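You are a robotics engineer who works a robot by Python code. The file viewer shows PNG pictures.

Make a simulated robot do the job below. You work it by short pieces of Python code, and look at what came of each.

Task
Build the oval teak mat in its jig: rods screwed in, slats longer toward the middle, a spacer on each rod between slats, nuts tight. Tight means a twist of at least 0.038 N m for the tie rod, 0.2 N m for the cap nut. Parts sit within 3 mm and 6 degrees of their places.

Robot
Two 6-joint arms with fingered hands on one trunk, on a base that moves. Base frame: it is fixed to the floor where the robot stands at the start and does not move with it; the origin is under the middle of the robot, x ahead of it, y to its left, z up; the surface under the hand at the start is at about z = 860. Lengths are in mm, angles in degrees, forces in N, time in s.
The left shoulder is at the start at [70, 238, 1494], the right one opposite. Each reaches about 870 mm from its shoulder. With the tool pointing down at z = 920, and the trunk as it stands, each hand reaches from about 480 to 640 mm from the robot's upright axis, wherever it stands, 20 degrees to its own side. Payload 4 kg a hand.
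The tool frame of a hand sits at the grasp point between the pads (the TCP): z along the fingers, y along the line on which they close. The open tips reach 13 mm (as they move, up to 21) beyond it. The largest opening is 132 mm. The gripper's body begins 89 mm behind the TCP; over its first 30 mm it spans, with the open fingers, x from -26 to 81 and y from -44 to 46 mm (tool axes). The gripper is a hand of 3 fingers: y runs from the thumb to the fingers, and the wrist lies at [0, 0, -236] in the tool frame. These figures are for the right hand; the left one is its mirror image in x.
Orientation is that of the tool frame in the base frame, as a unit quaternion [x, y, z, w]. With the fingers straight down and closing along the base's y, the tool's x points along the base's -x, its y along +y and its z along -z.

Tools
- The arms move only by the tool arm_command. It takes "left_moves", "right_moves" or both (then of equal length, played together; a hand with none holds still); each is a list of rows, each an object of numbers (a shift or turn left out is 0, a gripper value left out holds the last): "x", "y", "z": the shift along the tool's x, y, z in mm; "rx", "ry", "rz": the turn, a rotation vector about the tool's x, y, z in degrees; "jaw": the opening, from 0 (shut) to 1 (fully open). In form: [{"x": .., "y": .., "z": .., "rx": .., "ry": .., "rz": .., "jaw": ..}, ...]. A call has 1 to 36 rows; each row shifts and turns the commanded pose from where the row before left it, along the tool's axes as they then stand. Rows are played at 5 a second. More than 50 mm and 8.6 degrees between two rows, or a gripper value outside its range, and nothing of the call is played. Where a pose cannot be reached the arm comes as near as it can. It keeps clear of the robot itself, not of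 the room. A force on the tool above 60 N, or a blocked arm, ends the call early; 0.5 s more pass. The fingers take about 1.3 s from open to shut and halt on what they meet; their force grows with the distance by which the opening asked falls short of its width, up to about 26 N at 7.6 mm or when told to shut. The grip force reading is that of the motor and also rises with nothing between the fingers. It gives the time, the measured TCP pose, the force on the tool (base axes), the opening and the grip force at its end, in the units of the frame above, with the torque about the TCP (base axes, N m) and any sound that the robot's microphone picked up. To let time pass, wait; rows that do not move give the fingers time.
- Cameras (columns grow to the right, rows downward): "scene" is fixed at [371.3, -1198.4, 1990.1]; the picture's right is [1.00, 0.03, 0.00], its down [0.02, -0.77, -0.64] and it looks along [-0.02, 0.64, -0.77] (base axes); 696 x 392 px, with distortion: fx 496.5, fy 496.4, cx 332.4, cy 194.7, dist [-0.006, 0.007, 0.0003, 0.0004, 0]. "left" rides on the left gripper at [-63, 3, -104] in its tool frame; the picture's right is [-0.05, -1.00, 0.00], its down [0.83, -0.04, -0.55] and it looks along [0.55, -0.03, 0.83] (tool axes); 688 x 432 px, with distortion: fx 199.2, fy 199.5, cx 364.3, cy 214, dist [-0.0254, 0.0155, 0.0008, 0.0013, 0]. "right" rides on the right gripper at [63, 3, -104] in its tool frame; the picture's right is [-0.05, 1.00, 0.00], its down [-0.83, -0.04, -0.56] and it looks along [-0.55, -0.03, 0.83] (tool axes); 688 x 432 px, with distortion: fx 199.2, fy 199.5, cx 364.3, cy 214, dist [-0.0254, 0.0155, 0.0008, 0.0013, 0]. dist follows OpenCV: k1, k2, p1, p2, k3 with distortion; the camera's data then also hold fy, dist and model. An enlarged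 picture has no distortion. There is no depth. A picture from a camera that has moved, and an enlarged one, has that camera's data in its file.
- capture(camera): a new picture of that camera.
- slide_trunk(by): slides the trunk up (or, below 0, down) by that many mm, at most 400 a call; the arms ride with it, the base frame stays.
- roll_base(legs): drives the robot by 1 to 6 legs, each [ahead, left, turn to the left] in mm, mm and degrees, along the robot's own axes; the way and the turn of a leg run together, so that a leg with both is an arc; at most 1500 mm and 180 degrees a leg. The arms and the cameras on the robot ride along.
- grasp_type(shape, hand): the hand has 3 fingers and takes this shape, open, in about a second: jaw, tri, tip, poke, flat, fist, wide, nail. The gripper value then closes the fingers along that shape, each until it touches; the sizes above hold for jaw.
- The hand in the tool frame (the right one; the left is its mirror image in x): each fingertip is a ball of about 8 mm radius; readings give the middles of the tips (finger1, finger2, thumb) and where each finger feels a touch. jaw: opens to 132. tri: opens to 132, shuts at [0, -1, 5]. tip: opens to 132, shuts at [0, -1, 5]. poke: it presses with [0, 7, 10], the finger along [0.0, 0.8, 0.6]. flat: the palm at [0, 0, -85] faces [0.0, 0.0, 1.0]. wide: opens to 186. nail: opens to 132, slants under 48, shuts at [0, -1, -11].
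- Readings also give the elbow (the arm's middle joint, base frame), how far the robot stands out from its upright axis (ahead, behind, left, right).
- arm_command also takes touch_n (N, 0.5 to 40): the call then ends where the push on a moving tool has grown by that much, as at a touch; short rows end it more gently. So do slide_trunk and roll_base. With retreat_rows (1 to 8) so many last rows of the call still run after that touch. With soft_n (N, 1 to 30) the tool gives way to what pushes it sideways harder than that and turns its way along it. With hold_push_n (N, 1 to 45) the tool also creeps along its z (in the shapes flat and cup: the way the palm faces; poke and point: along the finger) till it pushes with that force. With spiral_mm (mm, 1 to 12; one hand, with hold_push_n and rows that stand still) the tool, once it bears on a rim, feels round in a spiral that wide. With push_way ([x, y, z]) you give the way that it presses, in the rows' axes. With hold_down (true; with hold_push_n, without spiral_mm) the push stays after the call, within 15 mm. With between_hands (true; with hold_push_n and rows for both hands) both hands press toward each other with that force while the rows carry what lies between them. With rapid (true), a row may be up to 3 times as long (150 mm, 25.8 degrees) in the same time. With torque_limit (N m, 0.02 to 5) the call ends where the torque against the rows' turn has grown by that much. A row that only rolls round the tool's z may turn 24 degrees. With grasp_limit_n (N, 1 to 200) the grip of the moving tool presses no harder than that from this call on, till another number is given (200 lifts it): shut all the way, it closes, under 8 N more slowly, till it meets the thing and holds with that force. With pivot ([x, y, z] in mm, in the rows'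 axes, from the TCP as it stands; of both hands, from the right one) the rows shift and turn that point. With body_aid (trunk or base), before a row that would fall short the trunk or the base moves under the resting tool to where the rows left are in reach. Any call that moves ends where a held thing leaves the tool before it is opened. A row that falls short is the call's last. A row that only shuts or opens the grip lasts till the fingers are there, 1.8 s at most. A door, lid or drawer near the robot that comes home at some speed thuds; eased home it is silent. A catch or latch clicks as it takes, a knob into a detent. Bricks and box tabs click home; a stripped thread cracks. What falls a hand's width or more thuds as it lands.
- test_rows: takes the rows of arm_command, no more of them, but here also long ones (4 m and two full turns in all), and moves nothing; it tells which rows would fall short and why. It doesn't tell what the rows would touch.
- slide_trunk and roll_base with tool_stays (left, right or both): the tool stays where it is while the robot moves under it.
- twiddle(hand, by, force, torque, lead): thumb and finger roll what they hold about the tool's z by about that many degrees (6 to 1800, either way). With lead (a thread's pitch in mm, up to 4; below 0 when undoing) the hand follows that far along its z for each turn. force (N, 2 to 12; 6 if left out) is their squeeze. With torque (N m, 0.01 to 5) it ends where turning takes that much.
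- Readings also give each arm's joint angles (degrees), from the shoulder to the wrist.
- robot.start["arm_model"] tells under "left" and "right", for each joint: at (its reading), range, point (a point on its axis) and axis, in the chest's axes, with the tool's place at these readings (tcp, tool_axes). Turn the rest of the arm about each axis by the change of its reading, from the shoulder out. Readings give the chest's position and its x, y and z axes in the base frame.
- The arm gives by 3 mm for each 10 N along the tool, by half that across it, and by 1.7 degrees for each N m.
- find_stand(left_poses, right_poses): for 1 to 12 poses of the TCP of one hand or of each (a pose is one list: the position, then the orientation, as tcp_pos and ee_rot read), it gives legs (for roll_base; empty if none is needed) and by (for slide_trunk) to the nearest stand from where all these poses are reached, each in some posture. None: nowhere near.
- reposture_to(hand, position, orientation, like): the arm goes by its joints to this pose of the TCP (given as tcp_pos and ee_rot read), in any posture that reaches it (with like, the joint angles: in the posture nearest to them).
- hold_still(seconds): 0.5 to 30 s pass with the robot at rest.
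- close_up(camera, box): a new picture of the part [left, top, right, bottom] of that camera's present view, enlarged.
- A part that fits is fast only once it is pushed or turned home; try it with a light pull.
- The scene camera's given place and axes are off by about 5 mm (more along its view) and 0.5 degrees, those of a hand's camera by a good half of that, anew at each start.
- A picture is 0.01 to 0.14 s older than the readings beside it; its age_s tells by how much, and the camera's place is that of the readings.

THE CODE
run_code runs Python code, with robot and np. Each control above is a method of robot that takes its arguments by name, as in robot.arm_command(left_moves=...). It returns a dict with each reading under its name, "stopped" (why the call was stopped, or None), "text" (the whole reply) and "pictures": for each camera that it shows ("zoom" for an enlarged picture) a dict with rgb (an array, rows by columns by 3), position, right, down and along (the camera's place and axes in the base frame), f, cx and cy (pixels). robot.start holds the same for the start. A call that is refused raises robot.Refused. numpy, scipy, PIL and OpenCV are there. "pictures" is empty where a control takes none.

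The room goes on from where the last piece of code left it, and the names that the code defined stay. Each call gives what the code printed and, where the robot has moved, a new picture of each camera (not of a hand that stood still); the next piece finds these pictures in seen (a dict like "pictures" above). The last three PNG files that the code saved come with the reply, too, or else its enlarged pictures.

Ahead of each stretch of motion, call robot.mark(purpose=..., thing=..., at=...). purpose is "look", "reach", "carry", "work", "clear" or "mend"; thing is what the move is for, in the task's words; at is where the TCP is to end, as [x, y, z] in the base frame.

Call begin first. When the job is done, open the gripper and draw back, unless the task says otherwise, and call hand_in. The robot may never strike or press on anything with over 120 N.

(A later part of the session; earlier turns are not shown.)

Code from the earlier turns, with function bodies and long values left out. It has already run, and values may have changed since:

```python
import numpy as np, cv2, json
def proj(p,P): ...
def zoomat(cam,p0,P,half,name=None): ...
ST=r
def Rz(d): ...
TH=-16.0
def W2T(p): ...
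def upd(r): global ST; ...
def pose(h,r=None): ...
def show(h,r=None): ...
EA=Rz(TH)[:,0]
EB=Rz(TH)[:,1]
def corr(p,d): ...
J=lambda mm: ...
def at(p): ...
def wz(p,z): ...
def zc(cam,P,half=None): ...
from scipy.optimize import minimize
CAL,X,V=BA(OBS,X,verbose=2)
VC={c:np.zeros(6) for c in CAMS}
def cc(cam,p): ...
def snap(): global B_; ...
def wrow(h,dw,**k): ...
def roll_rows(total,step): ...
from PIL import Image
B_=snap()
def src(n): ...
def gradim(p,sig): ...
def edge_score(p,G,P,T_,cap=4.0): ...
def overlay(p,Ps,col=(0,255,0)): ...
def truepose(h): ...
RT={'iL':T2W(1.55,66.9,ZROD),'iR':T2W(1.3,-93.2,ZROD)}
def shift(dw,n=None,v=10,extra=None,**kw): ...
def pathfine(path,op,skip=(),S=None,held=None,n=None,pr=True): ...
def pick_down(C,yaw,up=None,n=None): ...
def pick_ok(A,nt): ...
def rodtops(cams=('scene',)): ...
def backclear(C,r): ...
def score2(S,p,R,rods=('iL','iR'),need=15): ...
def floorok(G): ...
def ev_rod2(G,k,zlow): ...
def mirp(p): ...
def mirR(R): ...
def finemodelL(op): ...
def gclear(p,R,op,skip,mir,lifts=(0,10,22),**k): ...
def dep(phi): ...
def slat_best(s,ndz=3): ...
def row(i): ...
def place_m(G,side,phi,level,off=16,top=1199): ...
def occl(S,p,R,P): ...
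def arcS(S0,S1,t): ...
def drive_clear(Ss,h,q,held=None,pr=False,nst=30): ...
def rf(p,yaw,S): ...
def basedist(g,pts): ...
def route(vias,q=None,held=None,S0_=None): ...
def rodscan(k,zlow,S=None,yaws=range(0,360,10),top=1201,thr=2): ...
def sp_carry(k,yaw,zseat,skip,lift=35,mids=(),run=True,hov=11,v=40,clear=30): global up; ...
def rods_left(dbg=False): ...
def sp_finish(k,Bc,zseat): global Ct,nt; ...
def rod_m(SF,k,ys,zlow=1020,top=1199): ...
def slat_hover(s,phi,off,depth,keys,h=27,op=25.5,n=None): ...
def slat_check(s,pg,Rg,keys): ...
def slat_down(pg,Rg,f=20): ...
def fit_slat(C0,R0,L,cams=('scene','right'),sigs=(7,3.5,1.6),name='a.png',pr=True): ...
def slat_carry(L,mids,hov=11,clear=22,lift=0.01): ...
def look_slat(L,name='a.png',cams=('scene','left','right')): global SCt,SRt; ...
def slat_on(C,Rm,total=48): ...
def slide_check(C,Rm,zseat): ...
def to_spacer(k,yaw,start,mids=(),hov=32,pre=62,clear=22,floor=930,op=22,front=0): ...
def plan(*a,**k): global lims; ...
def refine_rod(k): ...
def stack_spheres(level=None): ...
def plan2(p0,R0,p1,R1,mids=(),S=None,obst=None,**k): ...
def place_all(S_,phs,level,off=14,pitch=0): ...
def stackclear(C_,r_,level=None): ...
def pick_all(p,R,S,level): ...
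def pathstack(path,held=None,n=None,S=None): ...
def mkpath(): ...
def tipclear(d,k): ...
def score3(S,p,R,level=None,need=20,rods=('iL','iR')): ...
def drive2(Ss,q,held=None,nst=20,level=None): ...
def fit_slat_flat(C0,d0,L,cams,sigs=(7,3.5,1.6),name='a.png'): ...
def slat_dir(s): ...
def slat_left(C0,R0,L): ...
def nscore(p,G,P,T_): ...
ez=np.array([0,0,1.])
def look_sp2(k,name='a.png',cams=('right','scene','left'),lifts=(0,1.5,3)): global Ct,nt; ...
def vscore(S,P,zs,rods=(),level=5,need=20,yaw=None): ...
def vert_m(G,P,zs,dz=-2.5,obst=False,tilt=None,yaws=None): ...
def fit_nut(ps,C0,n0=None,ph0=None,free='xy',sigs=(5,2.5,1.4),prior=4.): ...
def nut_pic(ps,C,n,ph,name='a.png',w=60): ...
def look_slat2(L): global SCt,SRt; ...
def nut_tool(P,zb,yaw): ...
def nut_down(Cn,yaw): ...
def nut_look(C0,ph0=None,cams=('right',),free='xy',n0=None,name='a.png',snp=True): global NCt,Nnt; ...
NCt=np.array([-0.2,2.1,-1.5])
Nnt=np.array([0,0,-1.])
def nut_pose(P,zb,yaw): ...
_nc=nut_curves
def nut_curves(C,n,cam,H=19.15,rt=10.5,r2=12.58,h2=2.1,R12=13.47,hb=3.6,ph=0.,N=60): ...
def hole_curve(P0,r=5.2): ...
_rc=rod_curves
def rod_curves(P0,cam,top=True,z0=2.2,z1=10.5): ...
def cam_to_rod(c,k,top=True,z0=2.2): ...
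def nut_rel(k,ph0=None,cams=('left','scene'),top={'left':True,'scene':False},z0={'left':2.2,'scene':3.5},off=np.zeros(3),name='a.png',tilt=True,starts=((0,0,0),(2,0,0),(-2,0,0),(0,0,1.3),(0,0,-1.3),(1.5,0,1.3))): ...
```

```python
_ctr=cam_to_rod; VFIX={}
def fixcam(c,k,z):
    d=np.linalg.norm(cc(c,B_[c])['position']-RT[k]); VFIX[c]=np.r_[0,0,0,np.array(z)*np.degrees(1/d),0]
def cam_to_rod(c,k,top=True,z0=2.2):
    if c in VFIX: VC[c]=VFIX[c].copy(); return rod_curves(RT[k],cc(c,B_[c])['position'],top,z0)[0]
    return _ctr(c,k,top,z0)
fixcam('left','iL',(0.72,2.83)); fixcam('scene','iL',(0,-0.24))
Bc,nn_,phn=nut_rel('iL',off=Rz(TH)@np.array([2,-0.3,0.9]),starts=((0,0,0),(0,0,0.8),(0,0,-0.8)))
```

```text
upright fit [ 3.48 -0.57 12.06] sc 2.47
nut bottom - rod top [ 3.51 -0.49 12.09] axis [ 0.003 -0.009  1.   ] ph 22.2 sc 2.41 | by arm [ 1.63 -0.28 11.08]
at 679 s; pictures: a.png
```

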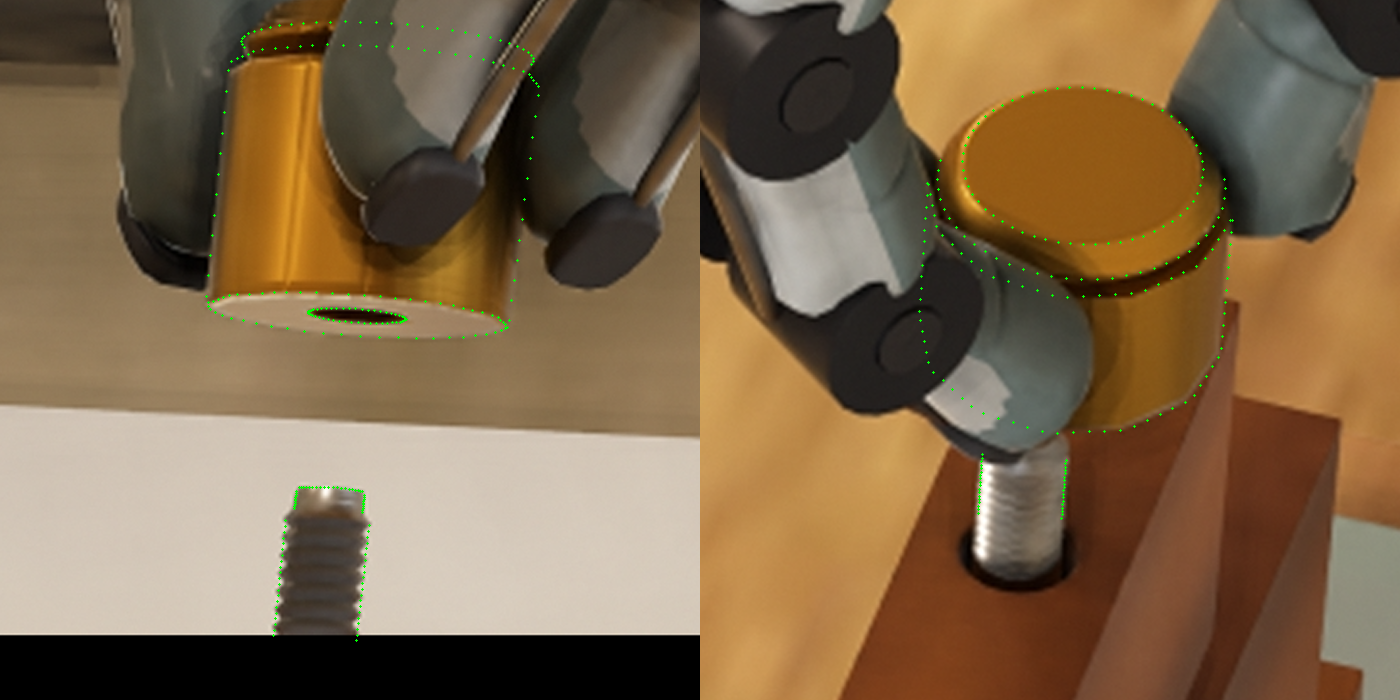

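```python
pt,Rt=truepose('right'); OFFN=Bc-(pt+Rt@(NCt-19.15*Nnt))
shift(RT['iL']+[0,0,2.5]-Bc,extra=[{}])
Bc,nn_,phn=nut_rel('iL',ph0=phn,off=OFFN,starts=((0,0,0),(1.2,0,0),(-1.2,0,0),(0,0,1),(0,0,-1)))
```

```text
right t 679.7 stop: None p [ 420.4 -258.9 1208.8] T [   2.4   69.4 1208.8] z [-0.005  0.003 -1.   ] x [ 0.551 -0.834 -0.005] 
   F [-1.0, 0.6, -0.2] M [-0.02, 0.0, 0.0] open 20.1 grip 9.6 tips [[12.0, 17.0, 4.8], [-12.4, 17.5, 5.4], [0.3, -17.3, 3.6]] q [65.5, -9.6, 0.0, 40.6, -3.7, -106.2, -160.6]
    {'right_touch': [[9.1, 11.8, 4.5], [-8.6, 12.1, 5.0], [0.5, -11.2, 3.7]], "right joints allow a turn about the tool's z of": [330.0, -10.0]}
upright fit [ 0.7  -1.02  2.52] sc 2.54
nut bottom - rod top [ 0.76 -1.01  2.53] axis [ 0.001 -0.006  1.   ] ph 27.5 sc 2.46 | by arm [-0.34  0.01  1.63]
at 680 s; pictures: scene, right, a.png
```

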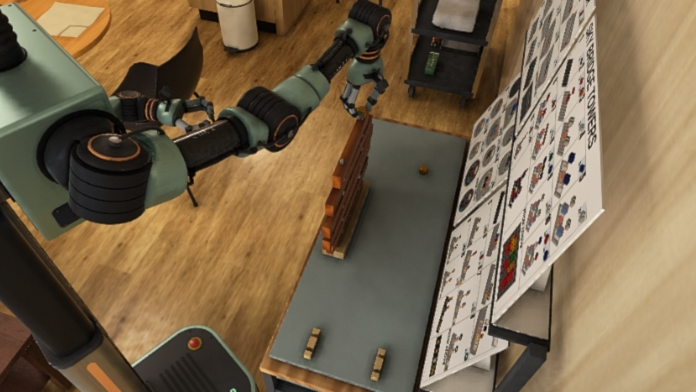

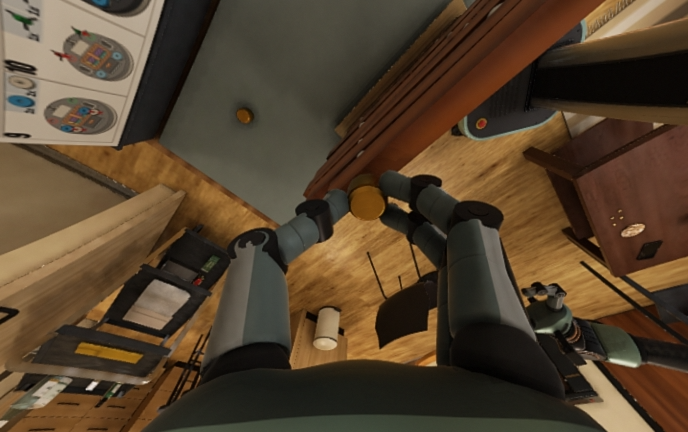

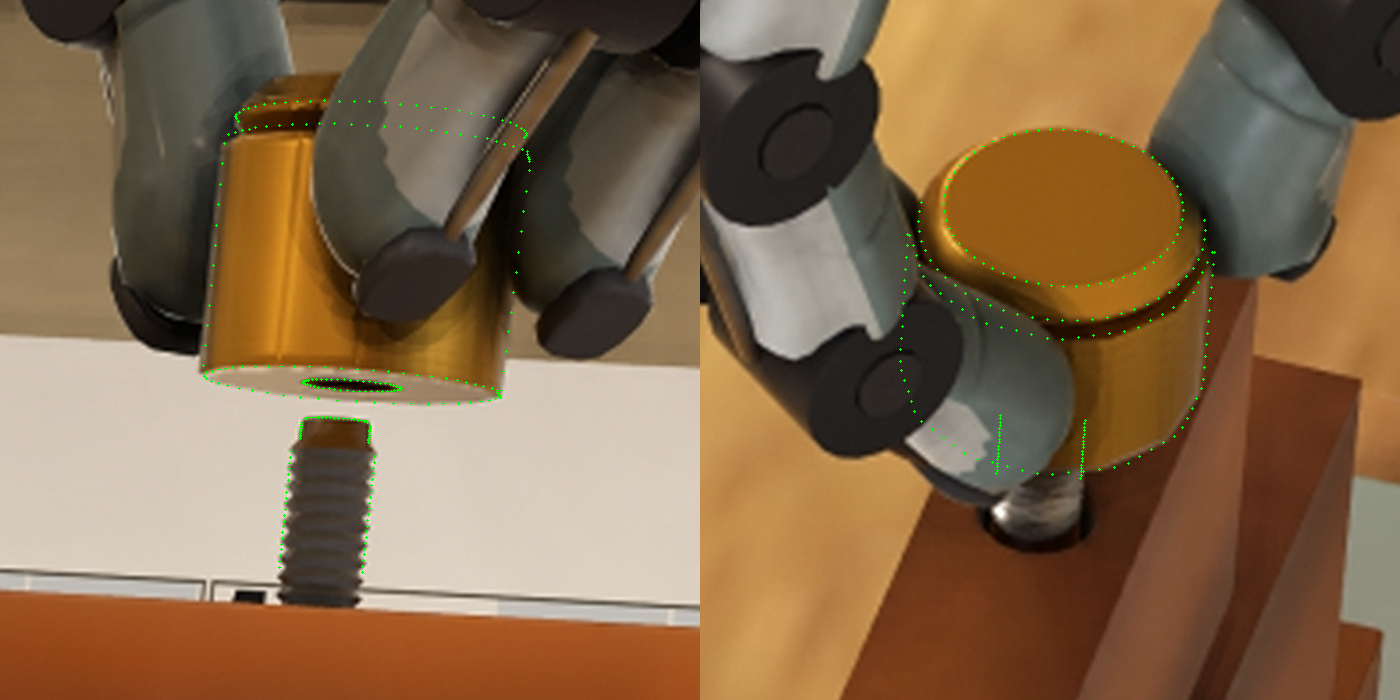

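```python
e=RT['iL']-Bc
rows=[wrow('right',[e[0]*0.9,e[1]*0.9,-0.8]),wrow('right',[0,0,-0.8])]+[wrow('right',[0,0,-1.2])]*8
r=upd(robot.arm_command(right_moves=rows,touch_n=3)); show('right')
pt,Rt=truepose('right')
Bc,nn_,phn=nut_rel('iL',ph0=phn,off=OFFN*[0.7,1,1],starts=((0,0,0),(1.2,0,0),(-1.2,0,0),(0,0,1),(0,0,-1),(0,0,2)))
```

```text
right t 681.9 stop: None p [ 418.9 -258.6 1196.2] T [   0.8   69.3 1196.2] z [-0.007  0.004 -1.   ] x [ 0.552 -0.834 -0.007] 
   F [0.8, 1.4, 0.0] M [0.01, 0.01, -0.01] open 20.4 grip 9.8 tips [[12.0, 17.0, 4.8], [-12.4, 17.5, 5.4], [0.3, -17.3, 3.6]] q [64.7, -9.7, 0.0, 40.0, -3.8, -104.9, -160.6]
    {'right_touch': [[9.5, 12.1, 5.0], [-8.4, 12.6, 5.1], [0.0, -11.0, 3.6]], "right joints allow a turn about the tool's z of": [330.0, -10.0]}
upright fit [-0.15 -0.2  -8.6 ] sc 2.36
nut bottom - rod top [-0.19 -0.34 -8.58] axis [0.007 0.005 1.   ] ph 29.9 sc 2.31 | by arm [-0.1  -0.59 -9.11]
at 682 s; pictures: scene, right, a.png
```

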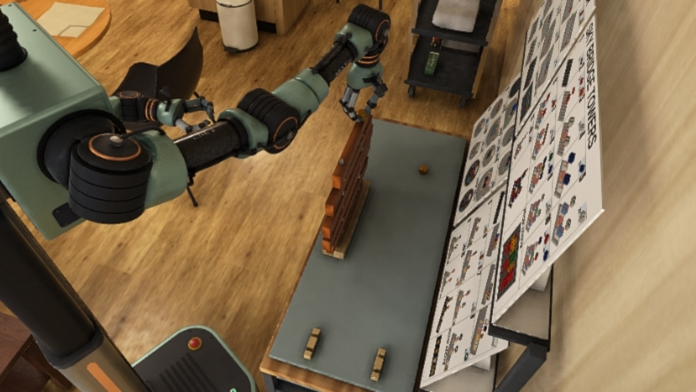

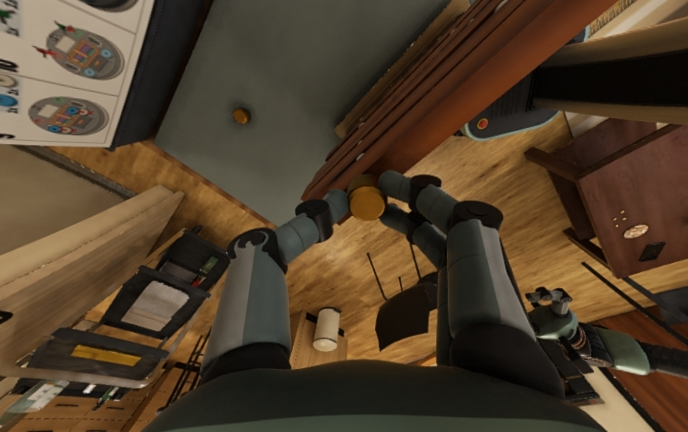

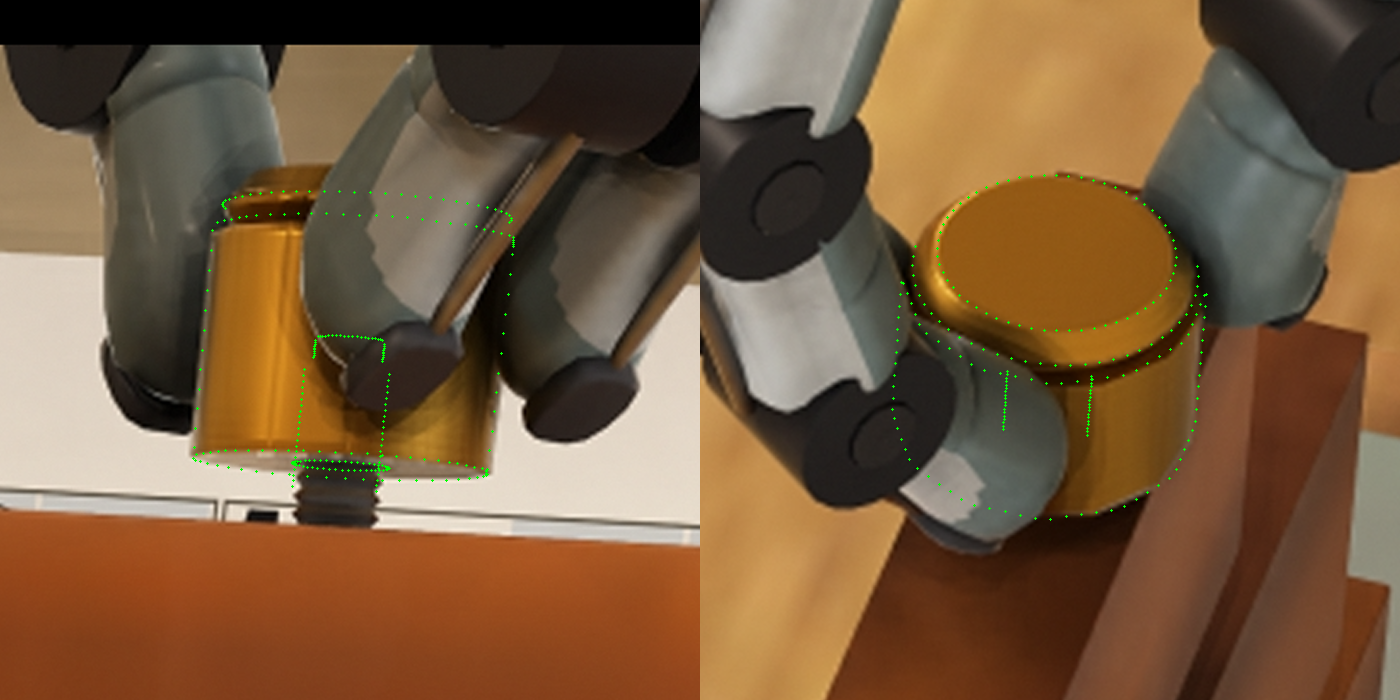

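```python
rows=[wrow('right',[0,0,-0.7])]*7
r=upd(robot.arm_command(right_moves=rows,touch_n=3)); show('right')
Bc,nn_,phn=nut_rel('iL',ph0=phn,off=np.array([0,0,0.5]),starts=((0,0,0),(0,0,1),(0,0,-1)))
```

```text
right t 683.1 stop: stopped in row 3 (right hand): the force on the tool changed by as much as was asked; the commanded pose now lies on the row's line, as far along as the tool got p [ 419.3 -258.8 1196. ] T [   1.3   69.2 1196. ] z [-0.007  0.004 -1.   ] x [ 0.552 -0.834 -0.007] 
   F [0.9, -0.2, 0.3] M [-0.01, 0.0, 0.0] open 20.8 grip 9.5 tips [[12.0, 17.0, 4.8], [-12.2, 17.0, 4.5], [0.3, -17.3, 3.6]] q [64.9, -9.6, 0.0, 39.6, -3.8, -104.7, -160.6]
    {'right_touch': [[9.0, 11.6, 5.2], [-8.6, 12.1, 3.7], [0.8, -11.4, 4.2]], "right joints allow a turn about the tool's z of": [330.0, -10.0], 'stopped in row 3 (right hand)': "the force on the tool changed by as much as was asked; the commanded pose now lies on the row's line, as far along as the tool got"}
upright fit [ 0.04 -0.24 -8.49] sc 2.34
nut bottom - rod top [ 0.29 -0.45 -8.48] axis [0.005 0.004 1.   ] ph 30.9 sc 2.29 | by arm [ 0.31 -0.56 -9.2 ]
at 683 s; pictures: scene, a.png
```

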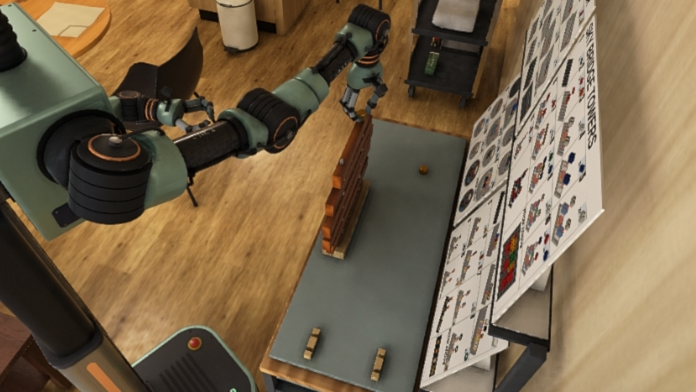

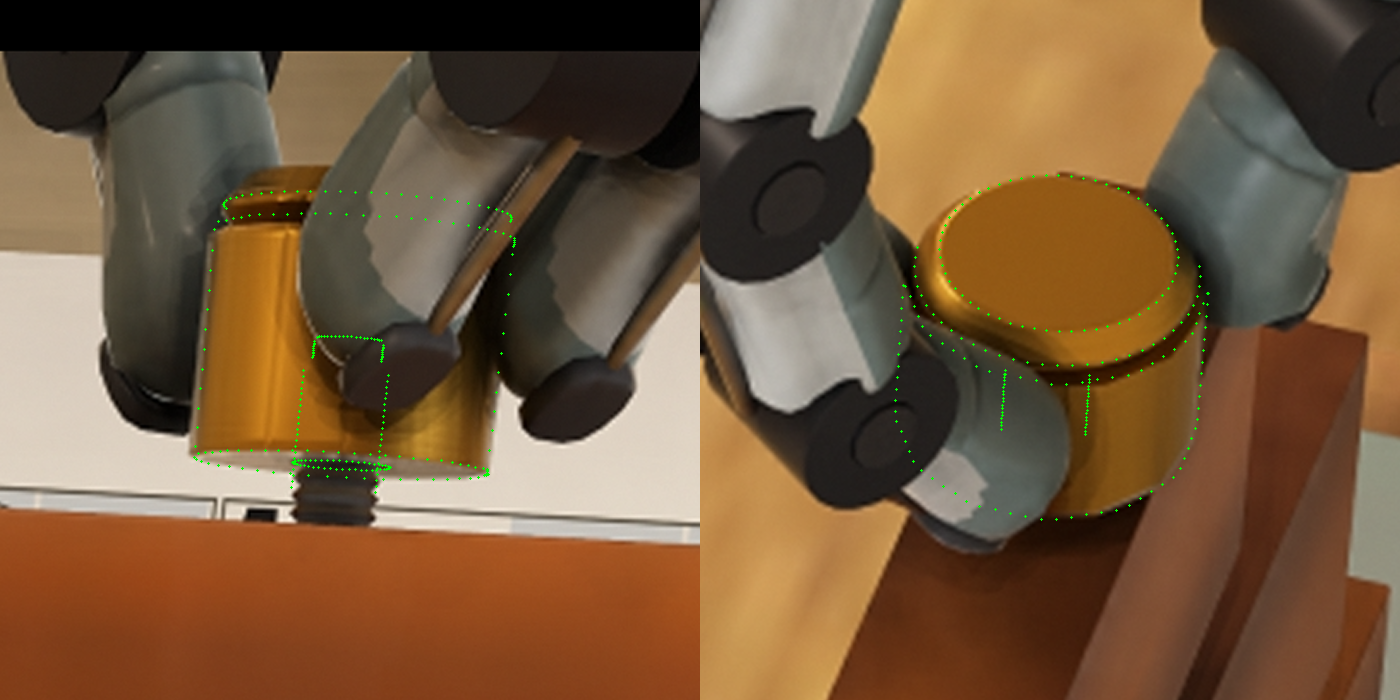

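```python
def nut_gap(k,zg,name='a.png',cam='left',pr=True):
    """height of the nut's bottom from the front view"""
    snap(); VC[cam]=VFIX[cam].copy(); C0=wz(RT[k],zg+19.15); p=zc(cam,C0-[0,0,12],26); best=None
    for dz in(-1.2,-0.4,0.4,1.2):
        o=fit_nut([p],C0+[0,0,dz],ez,None,'xyz',sigs=(3,1.6),prior=1.0)
        if best is None or o[3]>best[3]: best=o
    Cn,nn_,phn,sc=best; Bc=Cn-19.15*ez
    if pr: print('nut bottom - rod top',(Rz(-TH)@(Bc-RT[k])).round(2),'gap %.2f ph %.1f sc %.2f'%(Bc[2]-1176.7,phn%30,sc))
    if name: nut_pic([p],Cn,nn_,phn,name)
    return Bc
def nut_stroke(total,piv,step=20,push=2.5,tq=0.12):
    r=upd(robot.arm_command(right_moves=roll_rows(total,step),pivot=[round(float(piv[0]),2),round(float(piv[1]),2),0.0],hold_push_n=push,torque_limit=tq)); show('right'); return r
robot.mark(purpose='work',thing='cap nut',at=at(pose('right')[0]-[0,0,4]))
r=nut_stroke(325,NCt,step=18)
Bc=nut_gap('iL',1180.2)
```

```text
right t 687.6 stop: None p [ 420.3 -258.1 1195.8] T [   2.    70.2 1195.8] z [-0.005 -0.003 -1.   ] x [ 0.93  -0.368 -0.003] 
   F [1.2, 0.2, 1.7] M [0.01, 0.01, 0.03] open 20.7 grip 10.2 tips [[12.0, 17.0, 4.8], [-12.2, 17.0, 4.5], [0.2, -18.2, 3.2]] q [65.1, -9.8, 0.0, 38.9, -4.1, -104.4, 164.7]
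    {'right_touch': [[8.7, 11.7, 4.5], [-9.2, 12.5, 3.8], [-1.6, -11.6, 3.7]], "right joints allow a turn about the tool's z of": [0.0, -330.0]}
nut bottom - rod top [-0.24 -0.34 -9.68] gap 3.22 ph 2.2 sc 2.15
at 688 s; pictures: scene, right, a.png
```

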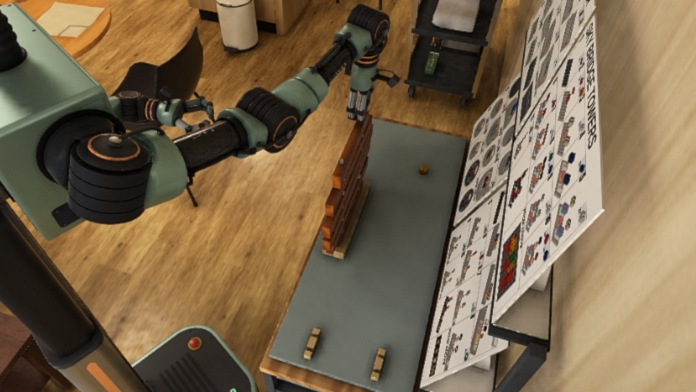

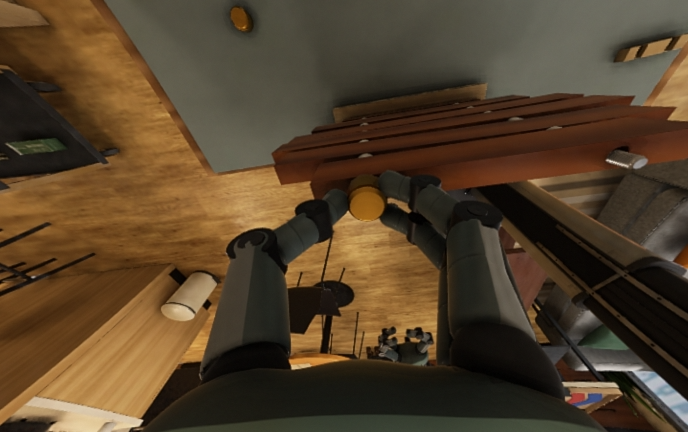

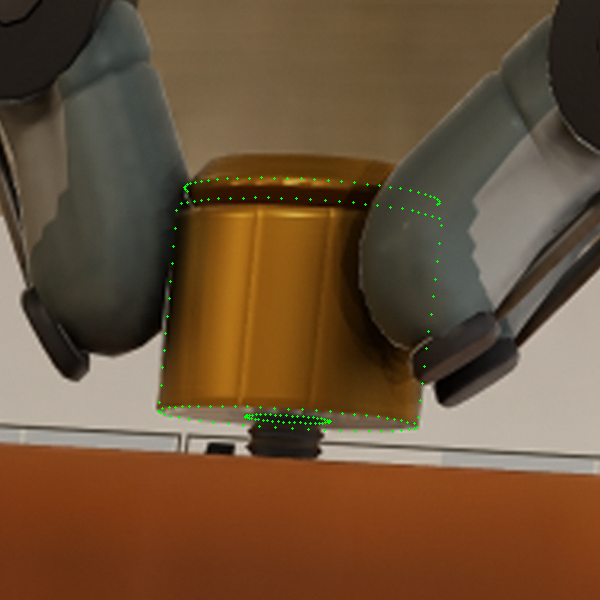

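```python
def nut_back(total,piv,f=10,op=31,step=23,dz=0):
    rows=[{'jaw':J(op)}]+roll_rows(-total,step)
    if dz:
        for r_ in rows[1:]: r_['z']=round(dz/(len(rows)-1),3)
    r=upd(robot.arm_command(right_moves=rows+[{}],pivot=[round(float(piv[0]),2),round(float(piv[1]),2),0.0])); show('right')
def nut_grip(f=10):
    r=upd(robot.arm_command(right_moves=[{'jaw':0.0},{}],grasp_limit_n=f)); show('right')
def nut_inhand(k,zb,name=None):
    snap(); pt,Rt=truepose('right'); C0=pt+Rt@NCt; C0[2]=pt[2]-NCt[2] if zb is None else zb+19.15; ps=[zc('right',C0-[0,0,8],45)]
    Cn,nn_,phn,sc=fit_nut(ps,C0,ez,None,'xy'); v=Rt.T@(Cn-pt); print('nut in tool',v.round(2),'ph %.1f sc %.2f'%(phn%30,sc))
    if name: nut_pic(ps,Cn,nn_,phn,name)
    return v,phn
nut_back(325,NCt)
v,ph_=nut_inhand('iL',None)
if np.linalg.norm(v[:2]-NCt[:2])<1.8:
    nut_grip(10)
    r=nut_stroke(325,NCt,step=21)
    Bc=nut_gap('iL',1178.8)
```

```text
right t 692.7 stop: None p [ 420.1 -259.2 1194.8] T [   2.1   69.1 1194.8] z [-0.001 -0.002 -1.   ] x [ 0.555 -0.832  0.001] 
   F [0.0, 0.3, -0.6] M [0.01, -0.02, 0.01] open 31.9 grip 0.2 tips [[11.5, 23.2, 5.5], [-11.5, 24.1, 5.4], [0.0, -23.6, 4.0]] q [64.9, -9.9, 0.0, 39.3, -4.4, -104.4, -160.6]
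    {"right joints allow a turn about the tool's z of": [330.0, -10.0]}
nut in tool [-0.34  1.15 -1.5 ] ph 19.9 sc 2.56
right t 694.0 stop: None p [ 419.9 -258.7 1194.8] T [   1.8   69.5 1194.8] z [-0.001 -0.002 -1.   ] x [ 0.555 -0.832  0.001] 
   F [-0.3, 2.0, 0.9] M [0.01, 0.0, 0.02] open 19.3 grip 7.0 tips [[11.3, 19.3, 4.5], [-11.3, 17.0, 4.9], [-0.7, -17.8, 4.2]] q [64.9, -9.9, 0.0, 39.3, -4.4, -104.4, -160.6]
    {'left_mean force': [0.16, 0.0, -0.06], 'right_mean force': [-0.03, -0.16, 0.21], 'right_touch': [[9.2, 12.6, 4.0], [-7.4, 10.8, 4.8], [2.1, -10.7, 4.2]], "right joints allow a turn about the tool's z of": [330.0, -10.0]}
right t 698.6 stop: None p [ 418.8 -256.6 1193.2] T [   0.2   71.2 1193.2] z [-0.004 -0.001 -1.   ] x [ 0.93  -0.368 -0.004] 
   F [0.0, -0.2, 2.3] M [-0.03, -0.01, 0.02] open 19.7 grip 10.0 tips [[11.0, 17.7, 4.8], [-12.6, 15.9, 4.5], [-0.1, -17.1, 3.3]] q [65.3, -9.9, 0.0, 38.1, -4.0, -103.8, 164.7]
    {'right_touch': [[10.5, 13.0, 5.4], [-9.6, 11.3, 4.8], [1.4, -11.0, 3.8]], "right joints allow a turn about the tool's z of": [0.0, -330.0]}
nut bottom - rod top [  0.84   0.34 -11.02] gap 1.88 ph 2.7 sc 2.24
at 699 s; pictures: scene, a.png
```

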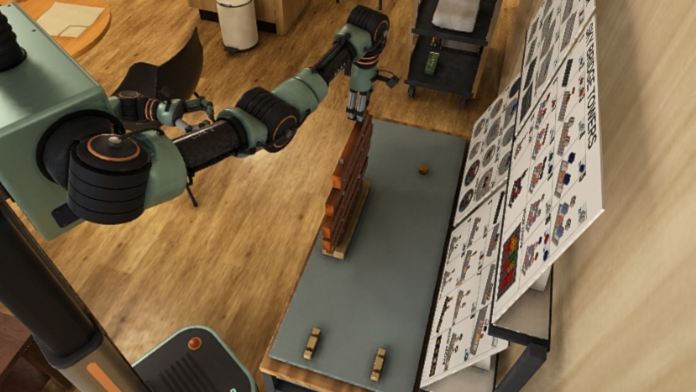

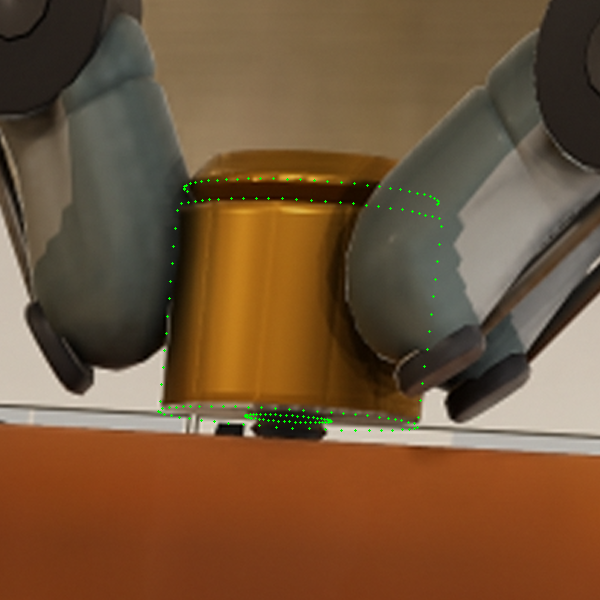

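```python
nut_back(325,NCt,dz=-1.6)
v,ph_=nut_inhand('iL',1178.9)
if np.linalg.norm(v[:2]-NCt[:2])<1.8:
    nut_grip(10)
    r=nut_stroke(325,NCt,step=21,push=2.0)
    Bc=nut_gap('iL',1177.7)
```

```text
right t 702.8 stop: None p [ 417.9 -258.9 1192.9] T [  -0.1   68.7 1192.9] z [ 0.001 -0.003 -1.   ] x [ 0.556 -0.831  0.003] 
   F [0.1, 0.0, 0.2] M [0.0, -0.01, -0.01] open 31.8 grip 0.2 tips [[11.1, 23.1, 5.0], [-11.8, 22.4, 4.3], [0.3, -24.2, 4.3]] q [64.8, -9.9, 0.0, 39.3, -4.4, -104.3, -160.7]
    {"right joints allow a turn about the tool's z of": [330.0, -10.0]}
nut in tool [ 1.73  0.99 -4.49] ph 1.3 sc 2.51
at 703 s; pictures: scene, right, 4880_zoom.png
```

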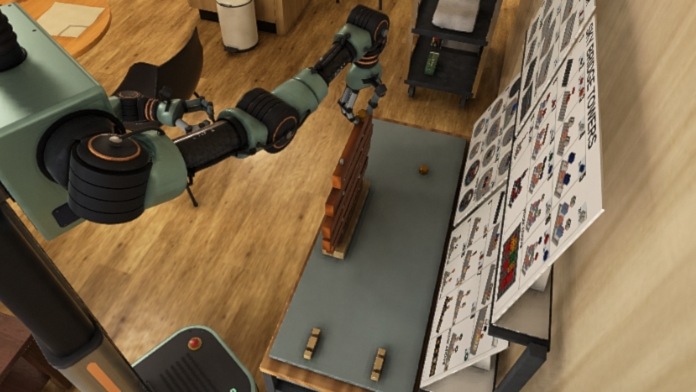

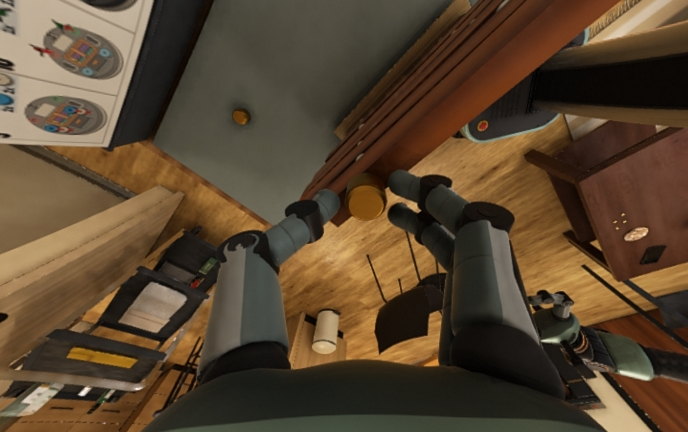

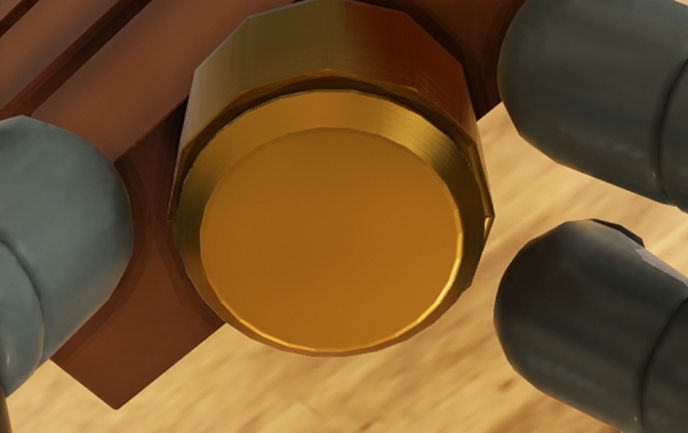

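```python
Bc=nut_gap('iL',1178.9,name=None); pt,Rt=truepose('right'); print(W2T(pt),W2T(pose('right')[0])); print(src('picpose'))
C0=wz(RT['iL'],Bc[2]+19.15); ps=[zc('right',C0-[0,0,8],45)]
for fr in('xy','xyz'):
    Cn,nn_,phn,sc=fit_nut(ps,C0,ez,None,fr); print(fr,(Rt.T@(Cn-pt)).round(2),sc)
p=zc('left',RT['iL'],32); pts=np.array([pt+Rt@(np.array(t)+[0,0,8]) for t in ST['right_fingertips']]+[wz(RT['iL'],1176.7)-EA*10+EB*x for x in range(-30,31,3)])
Image.fromarray(cv2.resize(overlay(p,pts),None,fx=2,fy=2)).save('a.png')
```

```text
nut bottom - rod top [  0.62  -0.33 -11.06] gap 1.84 ph 28.7 sc 2.20
[   1.20221804   68.84923732 1193.55357653] [  -0.05178317   68.74894413 1192.9       ]
code120: def picpose(h):
    c0,R0_=camRT(B_[h]); R=Rot.from_matrix(R0_@np.linalg.inv(MOUNT[h][1])).as_matrix(); return c0-R@MOUNT[h][0],R

xy [ 1.57  0.96 -4.13] 2.592994604406715
xyz [ 1.02  0.93 -2.84] 2.7869791002125517
at 703 s; pictures: a.png
```

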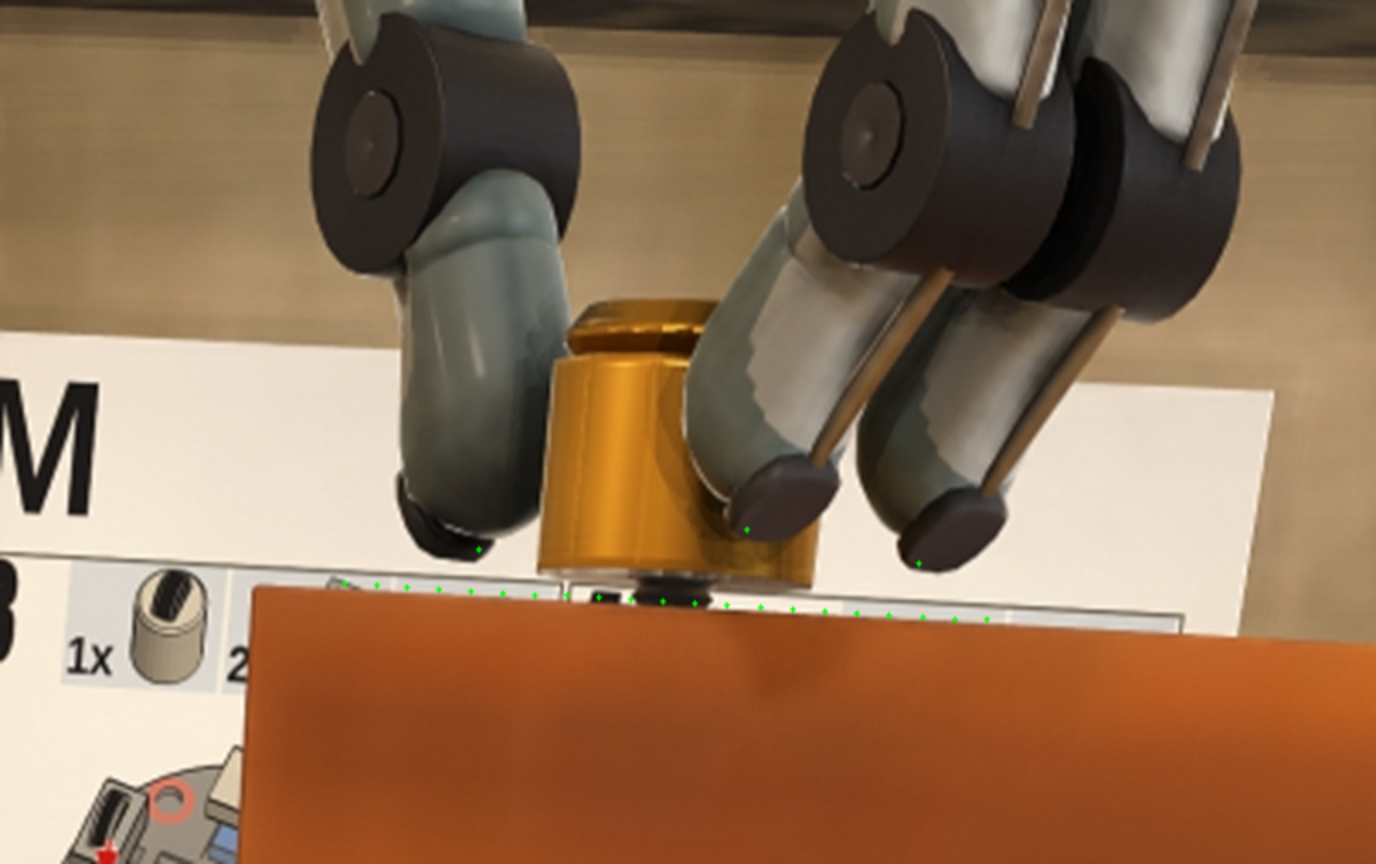

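```python
r=upd(robot.arm_command(right_moves=[{'x':0.9,'y':-0.8,'z':-0.8},{'jaw':0.0},{}],grasp_limit_n=10)); show('right')
r=nut_stroke(325,NCt,step=21,push=2.0)
Bc=nut_gap('iL',1177.6)
```

```text
right t 704.3 stop: None p [ 420.6 -259.6 1194.1] T [   2.7   68.8 1194.1] z [-0.001 -0.002 -1.   ] x [ 0.552 -0.834  0.001] 
   F [-1.0, -0.5, -0.8] M [-0.03, 0.0, -0.01] open 19.9 grip 7.5 tips [[12.2, 16.3, 4.6], [-12.1, 18.5, 4.9], [-0.6, -17.9, 3.3]] q [64.9, -9.8, 0.0, 39.2, -4.3, -104.4, -160.5]
    {'left_mean force': [0.02, -0.1, -0.35], 'right_mean force': [0.31, -0.26, 0.29], 'right_touch': [[7.5, 12.9, 5.3], [-8.0, 13.1, 5.7], [0.3, -10.1, 2.3]], "right joints allow a turn about the tool's z of": [330.0, -10.0]}
right t 708.8 stop: None p [ 420.6 -257.6 1193.8] T [   2.2   70.7 1193.8] z [-0.002 -0.002 -1.   ] x [ 0.932 -0.362 -0.002] 
   F [0.4, -0.1, 2.3] M [0.01, -0.03, 0.02] open 19.5 grip 8.9 tips [[12.2, 16.3, 4.6], [-11.7, 17.2, 3.7], [0.5, -17.9, 3.6]] q [65.3, -9.8, 0.0, 38.0, -4.1, -103.7, 164.4]
    {'right_touch': [[7.6, 11.6, 4.9], [-8.1, 12.5, 4.8], [0.7, -11.1, 4.7]], "right joints allow a turn about the tool's z of": [0.0, -330.0]}
nut bottom - rod top [  0.66  -0.23 -12.28] gap 0.62 ph 1.0 sc 2.47
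at 709 s; pictures: scene, right, a.png
```

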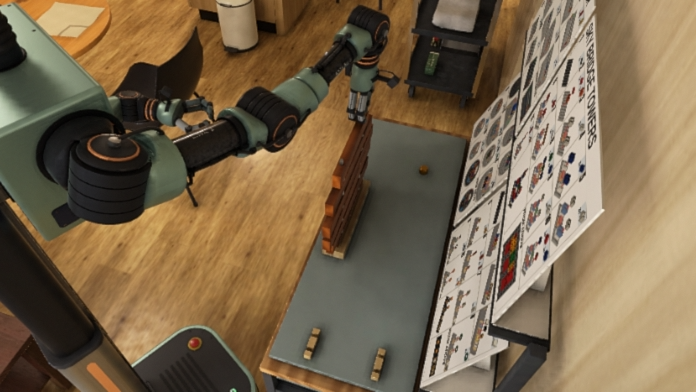

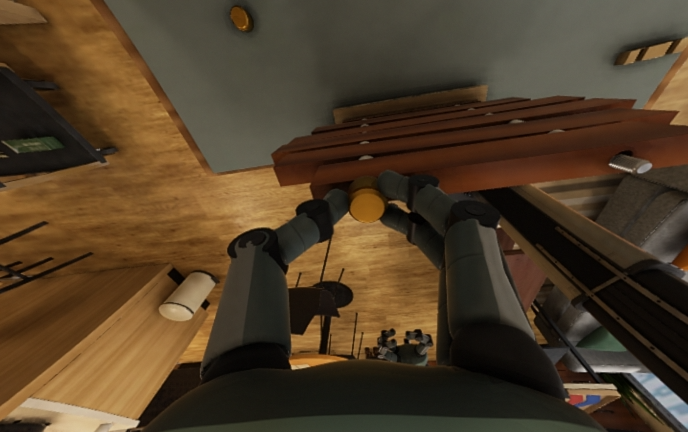

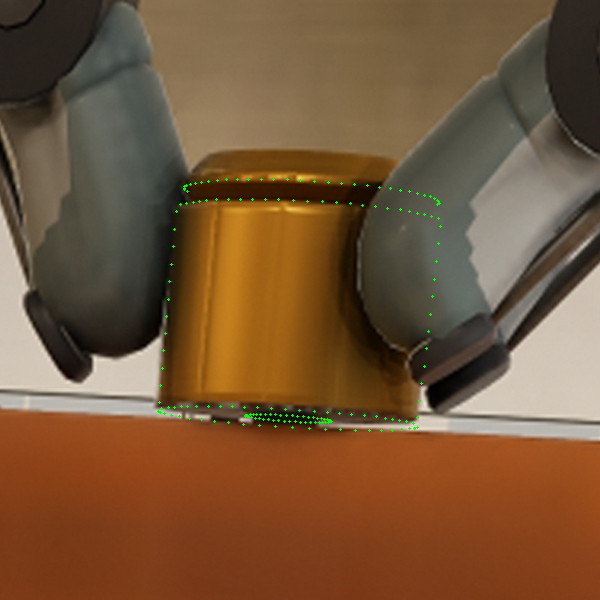

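```python
def nut_centre_grip(k,zb,f=10,zt=-2.2):
    snap(); pt,Rt=truepose('right'); C0=wz(RT[k],zb+19.15); C0[:2]=(pt+Rt@NCt)[:2]; ps=[zc('right',C0-[0,0,8],45)]
    Cn,nn_,phn,sc=fit_nut(ps,C0,ez,None,'xyz'); v=Rt.T@(Cn-pt); print('nut in tool',v.round(2),'ph %.1f sc %.2f'%(phn%30,sc))
    d=v-np.r_[NCt[:2],zt]; assert np.linalg.norm(d)<3.5 and sc>2.2; rows=[]
    if np.linalg.norm(d)>1.0: rows=[dict(zip('xyz',(d*0.7).round(2).tolist()))]
    r=upd(robot.arm_command(right_moves=rows+[{'jaw':0.0},{}],grasp_limit_n=f)); show('right')
nut_back(325,NCt,dz=-0.6)
nut_centre_grip('iL',1177.5)
r=nut_stroke(325,NCt,step=12,push=1.5,tq=0.1)
Bc=nut_gap('iL',1176.6)
```

```text
right t 713.3 stop: None p [ 420.8 -260.3 1192.2] T [   3.1   68.2 1192.2] z [-0.002  0.001 -1.   ] x [ 0.558 -0.83  -0.002] 
   F [-0.4, 0.4, 0.6] M [-0.03, -0.03, 0.04] open 32.1 grip 0.0 tips [[12.4, 23.9, 5.1], [-12.5, 23.1, 4.8], [0.2, -25.1, 4.2]] q [64.8, -9.6, 0.0, 38.9, -4.0, -104.0, -161.0]
    {"right joints allow a turn about the tool's z of": [330.0, -10.0]}
nut in tool [-0.68  1.78 -3.69] ph 8.1 sc 2.81
right t 714.7 stop: None p [ 422.5 -258.7 1193.4] T [   4.3   70.2 1193.4] z [-0.005 -0.002 -1.   ] x [ 0.556 -0.831 -0.002] 
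   F [-0.5, 0.2, 0.3] M [-0.03, 0.03, 0.04] open 19.6 grip 9.8 tips [[12.6, 15.4, 5.2], [-11.6, 16.7, 5.0], [0.1, -17.1, 3.3]] q [65.1, -9.6, 0.0, 38.6, -4.0, -104.0, -160.8]
    {'left_mean force': [-0.08, 0.25, -0.16], 'right_mean force': [-0.46, -0.46, 0.05], 'right_touch': [[8.2, 11.9, 4.9], [-7.3, 12.9, 5.2], [-0.1, -10.6, 3.3]], "right joints allow a turn about the tool's z of": [330.0, -10.0]}
right t 720.7 stop: None p [ 421.6 -258.7 1191.9] T [   3.4   70.  1191.9] z [-0.    -0.002 -1.   ] x [ 0.931 -0.365  0.   ] 
   F [0.5, -0.5, 2.6] M [-0.03, 0.0, 0.01] open 19.2 grip 10.1 tips [[12.6, 15.4, 5.2], [-12.2, 16.6, 3.9], [0.1, -17.1, 3.3]] q [65.1, -9.8, 0.0, 38.1, -4.2, -103.4, 164.5]
    {'right_touch': [[7.9, 10.8, 4.9], [-7.0, 11.1, 3.8], [-0.2, -11.1, 3.7]], "right joints allow a turn about the tool's z of": [0.0, -330.0]}
nut bottom - rod top [ -0.28  -0.04 -12.49] gap 0.41 ph 12.8 sc 2.07
at 721 s; pictures: scene, a.png
```

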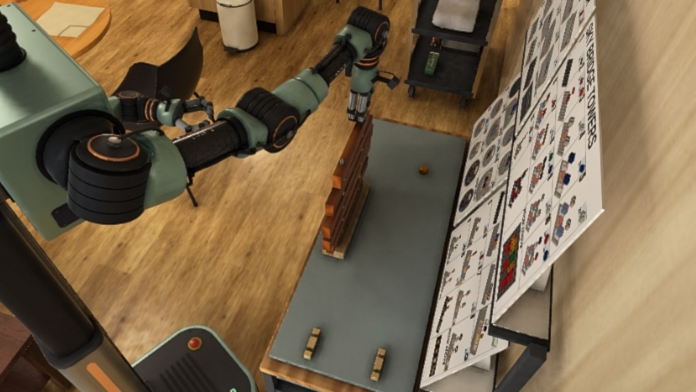

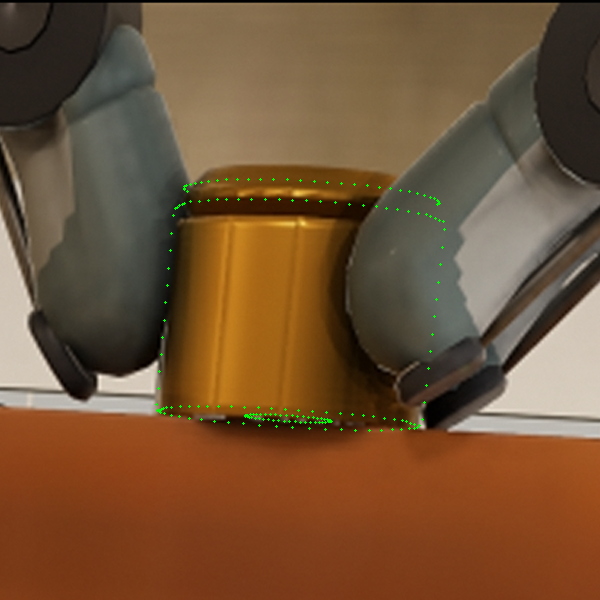

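```python
rows=[{'jaw':J(31)}]+roll_rows(-230,23)
for i in(1,2): rows[i]['z']=-1.0
r=upd(robot.arm_command(right_moves=rows+[{}],pivot=[-0.2,2.1,0.0])); show('right')
nut_centre_grip('iL',1176.5,f=14,zt=-2.0)
r=upd(robot.arm_command(right_moves=[{'rz':3}]+[{'rz':6.3}]*35,pivot=[-0.2,2.1,0.0],torque_limit=0.1)); show('right')
Bc=nut_gap('iL',1176.4)
```

```text
right t 724.5 stop: None p [ 418.8 -261.6 1192.4] T [   1.6   66.4 1192.4] z [-0.003 -0.003 -1.   ] x [-0.874 -0.486  0.004] 
   F [0.1, 0.5, 0.2] M [0.02, -0.01, 0.0] open 31.9 grip 0.1 tips [[12.1, 24.5, 4.8], [-12.0, 24.4, 5.1], [0.4, -24.2, 4.8]] q [64.0, -9.6, 0.0, 40.5, -4.1, -104.9, -66.2]
    {"right joints allow a turn about the tool's z of": [230.0, -100.0]}
nut in tool [-0.67  1.41 -2.77] ph 15.6 sc 2.49
right t 725.9 stop: None p [ 421.1 -262.2 1191.8] T [   3.9   66.5 1191.8] z [-0.006 -0.001 -1.   ] x [-0.876 -0.482  0.006] 
   F [-0.5, -0.1, -0.3] M [-0.02, -0.03, -0.04] open 19.4 grip 14.5 tips [[12.6, 16.0, 5.2], [-12.6, 16.7, 4.9], [-0.2, -17.2, 3.5]] q [64.1, -9.6, 0.0, 40.3, -4.1, -104.9, -65.9]
    {'left_mean force': [0.05, -0.01, 0.09], 'right_mean force': [0.06, -0.05, 0.27], 'right_touch': [[7.7, 11.4, 4.7], [-6.9, 13.8, 4.6], [-1.5, -10.9, 3.5]], "right joints allow a turn about the tool's z of": [230.0, -100.0]}
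right t 733.6 stop: stopped in row 27 (right hand): the torque grew by the amount asked; the commanded pose is now the measured one p [ 419.2 -259.5 1192.1] T [   1.4   68.5 1192.1] z [-0.001  0.002 -1.   ] x [0.689 0.724 0.001] 
   F [-0.7, -0.8, 0.0] M [0.0, -0.01, 0.08] open 18.8 grip 13.9 tips [[12.6, 16.0, 5.2], [-12.6, 16.7, 4.9], [-0.2, -17.2, 3.5]] q [64.2, -9.9, 0.0, 40.0, -4.3, -104.2, 96.7]
    {'right_touch': [[8.0, 11.7, 5.3], [-8.2, 13.0, 4.7], [0.6, -9.8, 3.9]], "right joints allow a turn about the tool's z of": [70.0, -260.0], 'stopped in row 27 (right hand)': 'the torque grew by the amount asked; the commanded pose is now the measured one'}
nut bottom - rod top [ -0.3    0.74 -13.04] gap -0.14 ph 14.3 sc 2.01
at 734 s; pictures: scene, right, a.png
```

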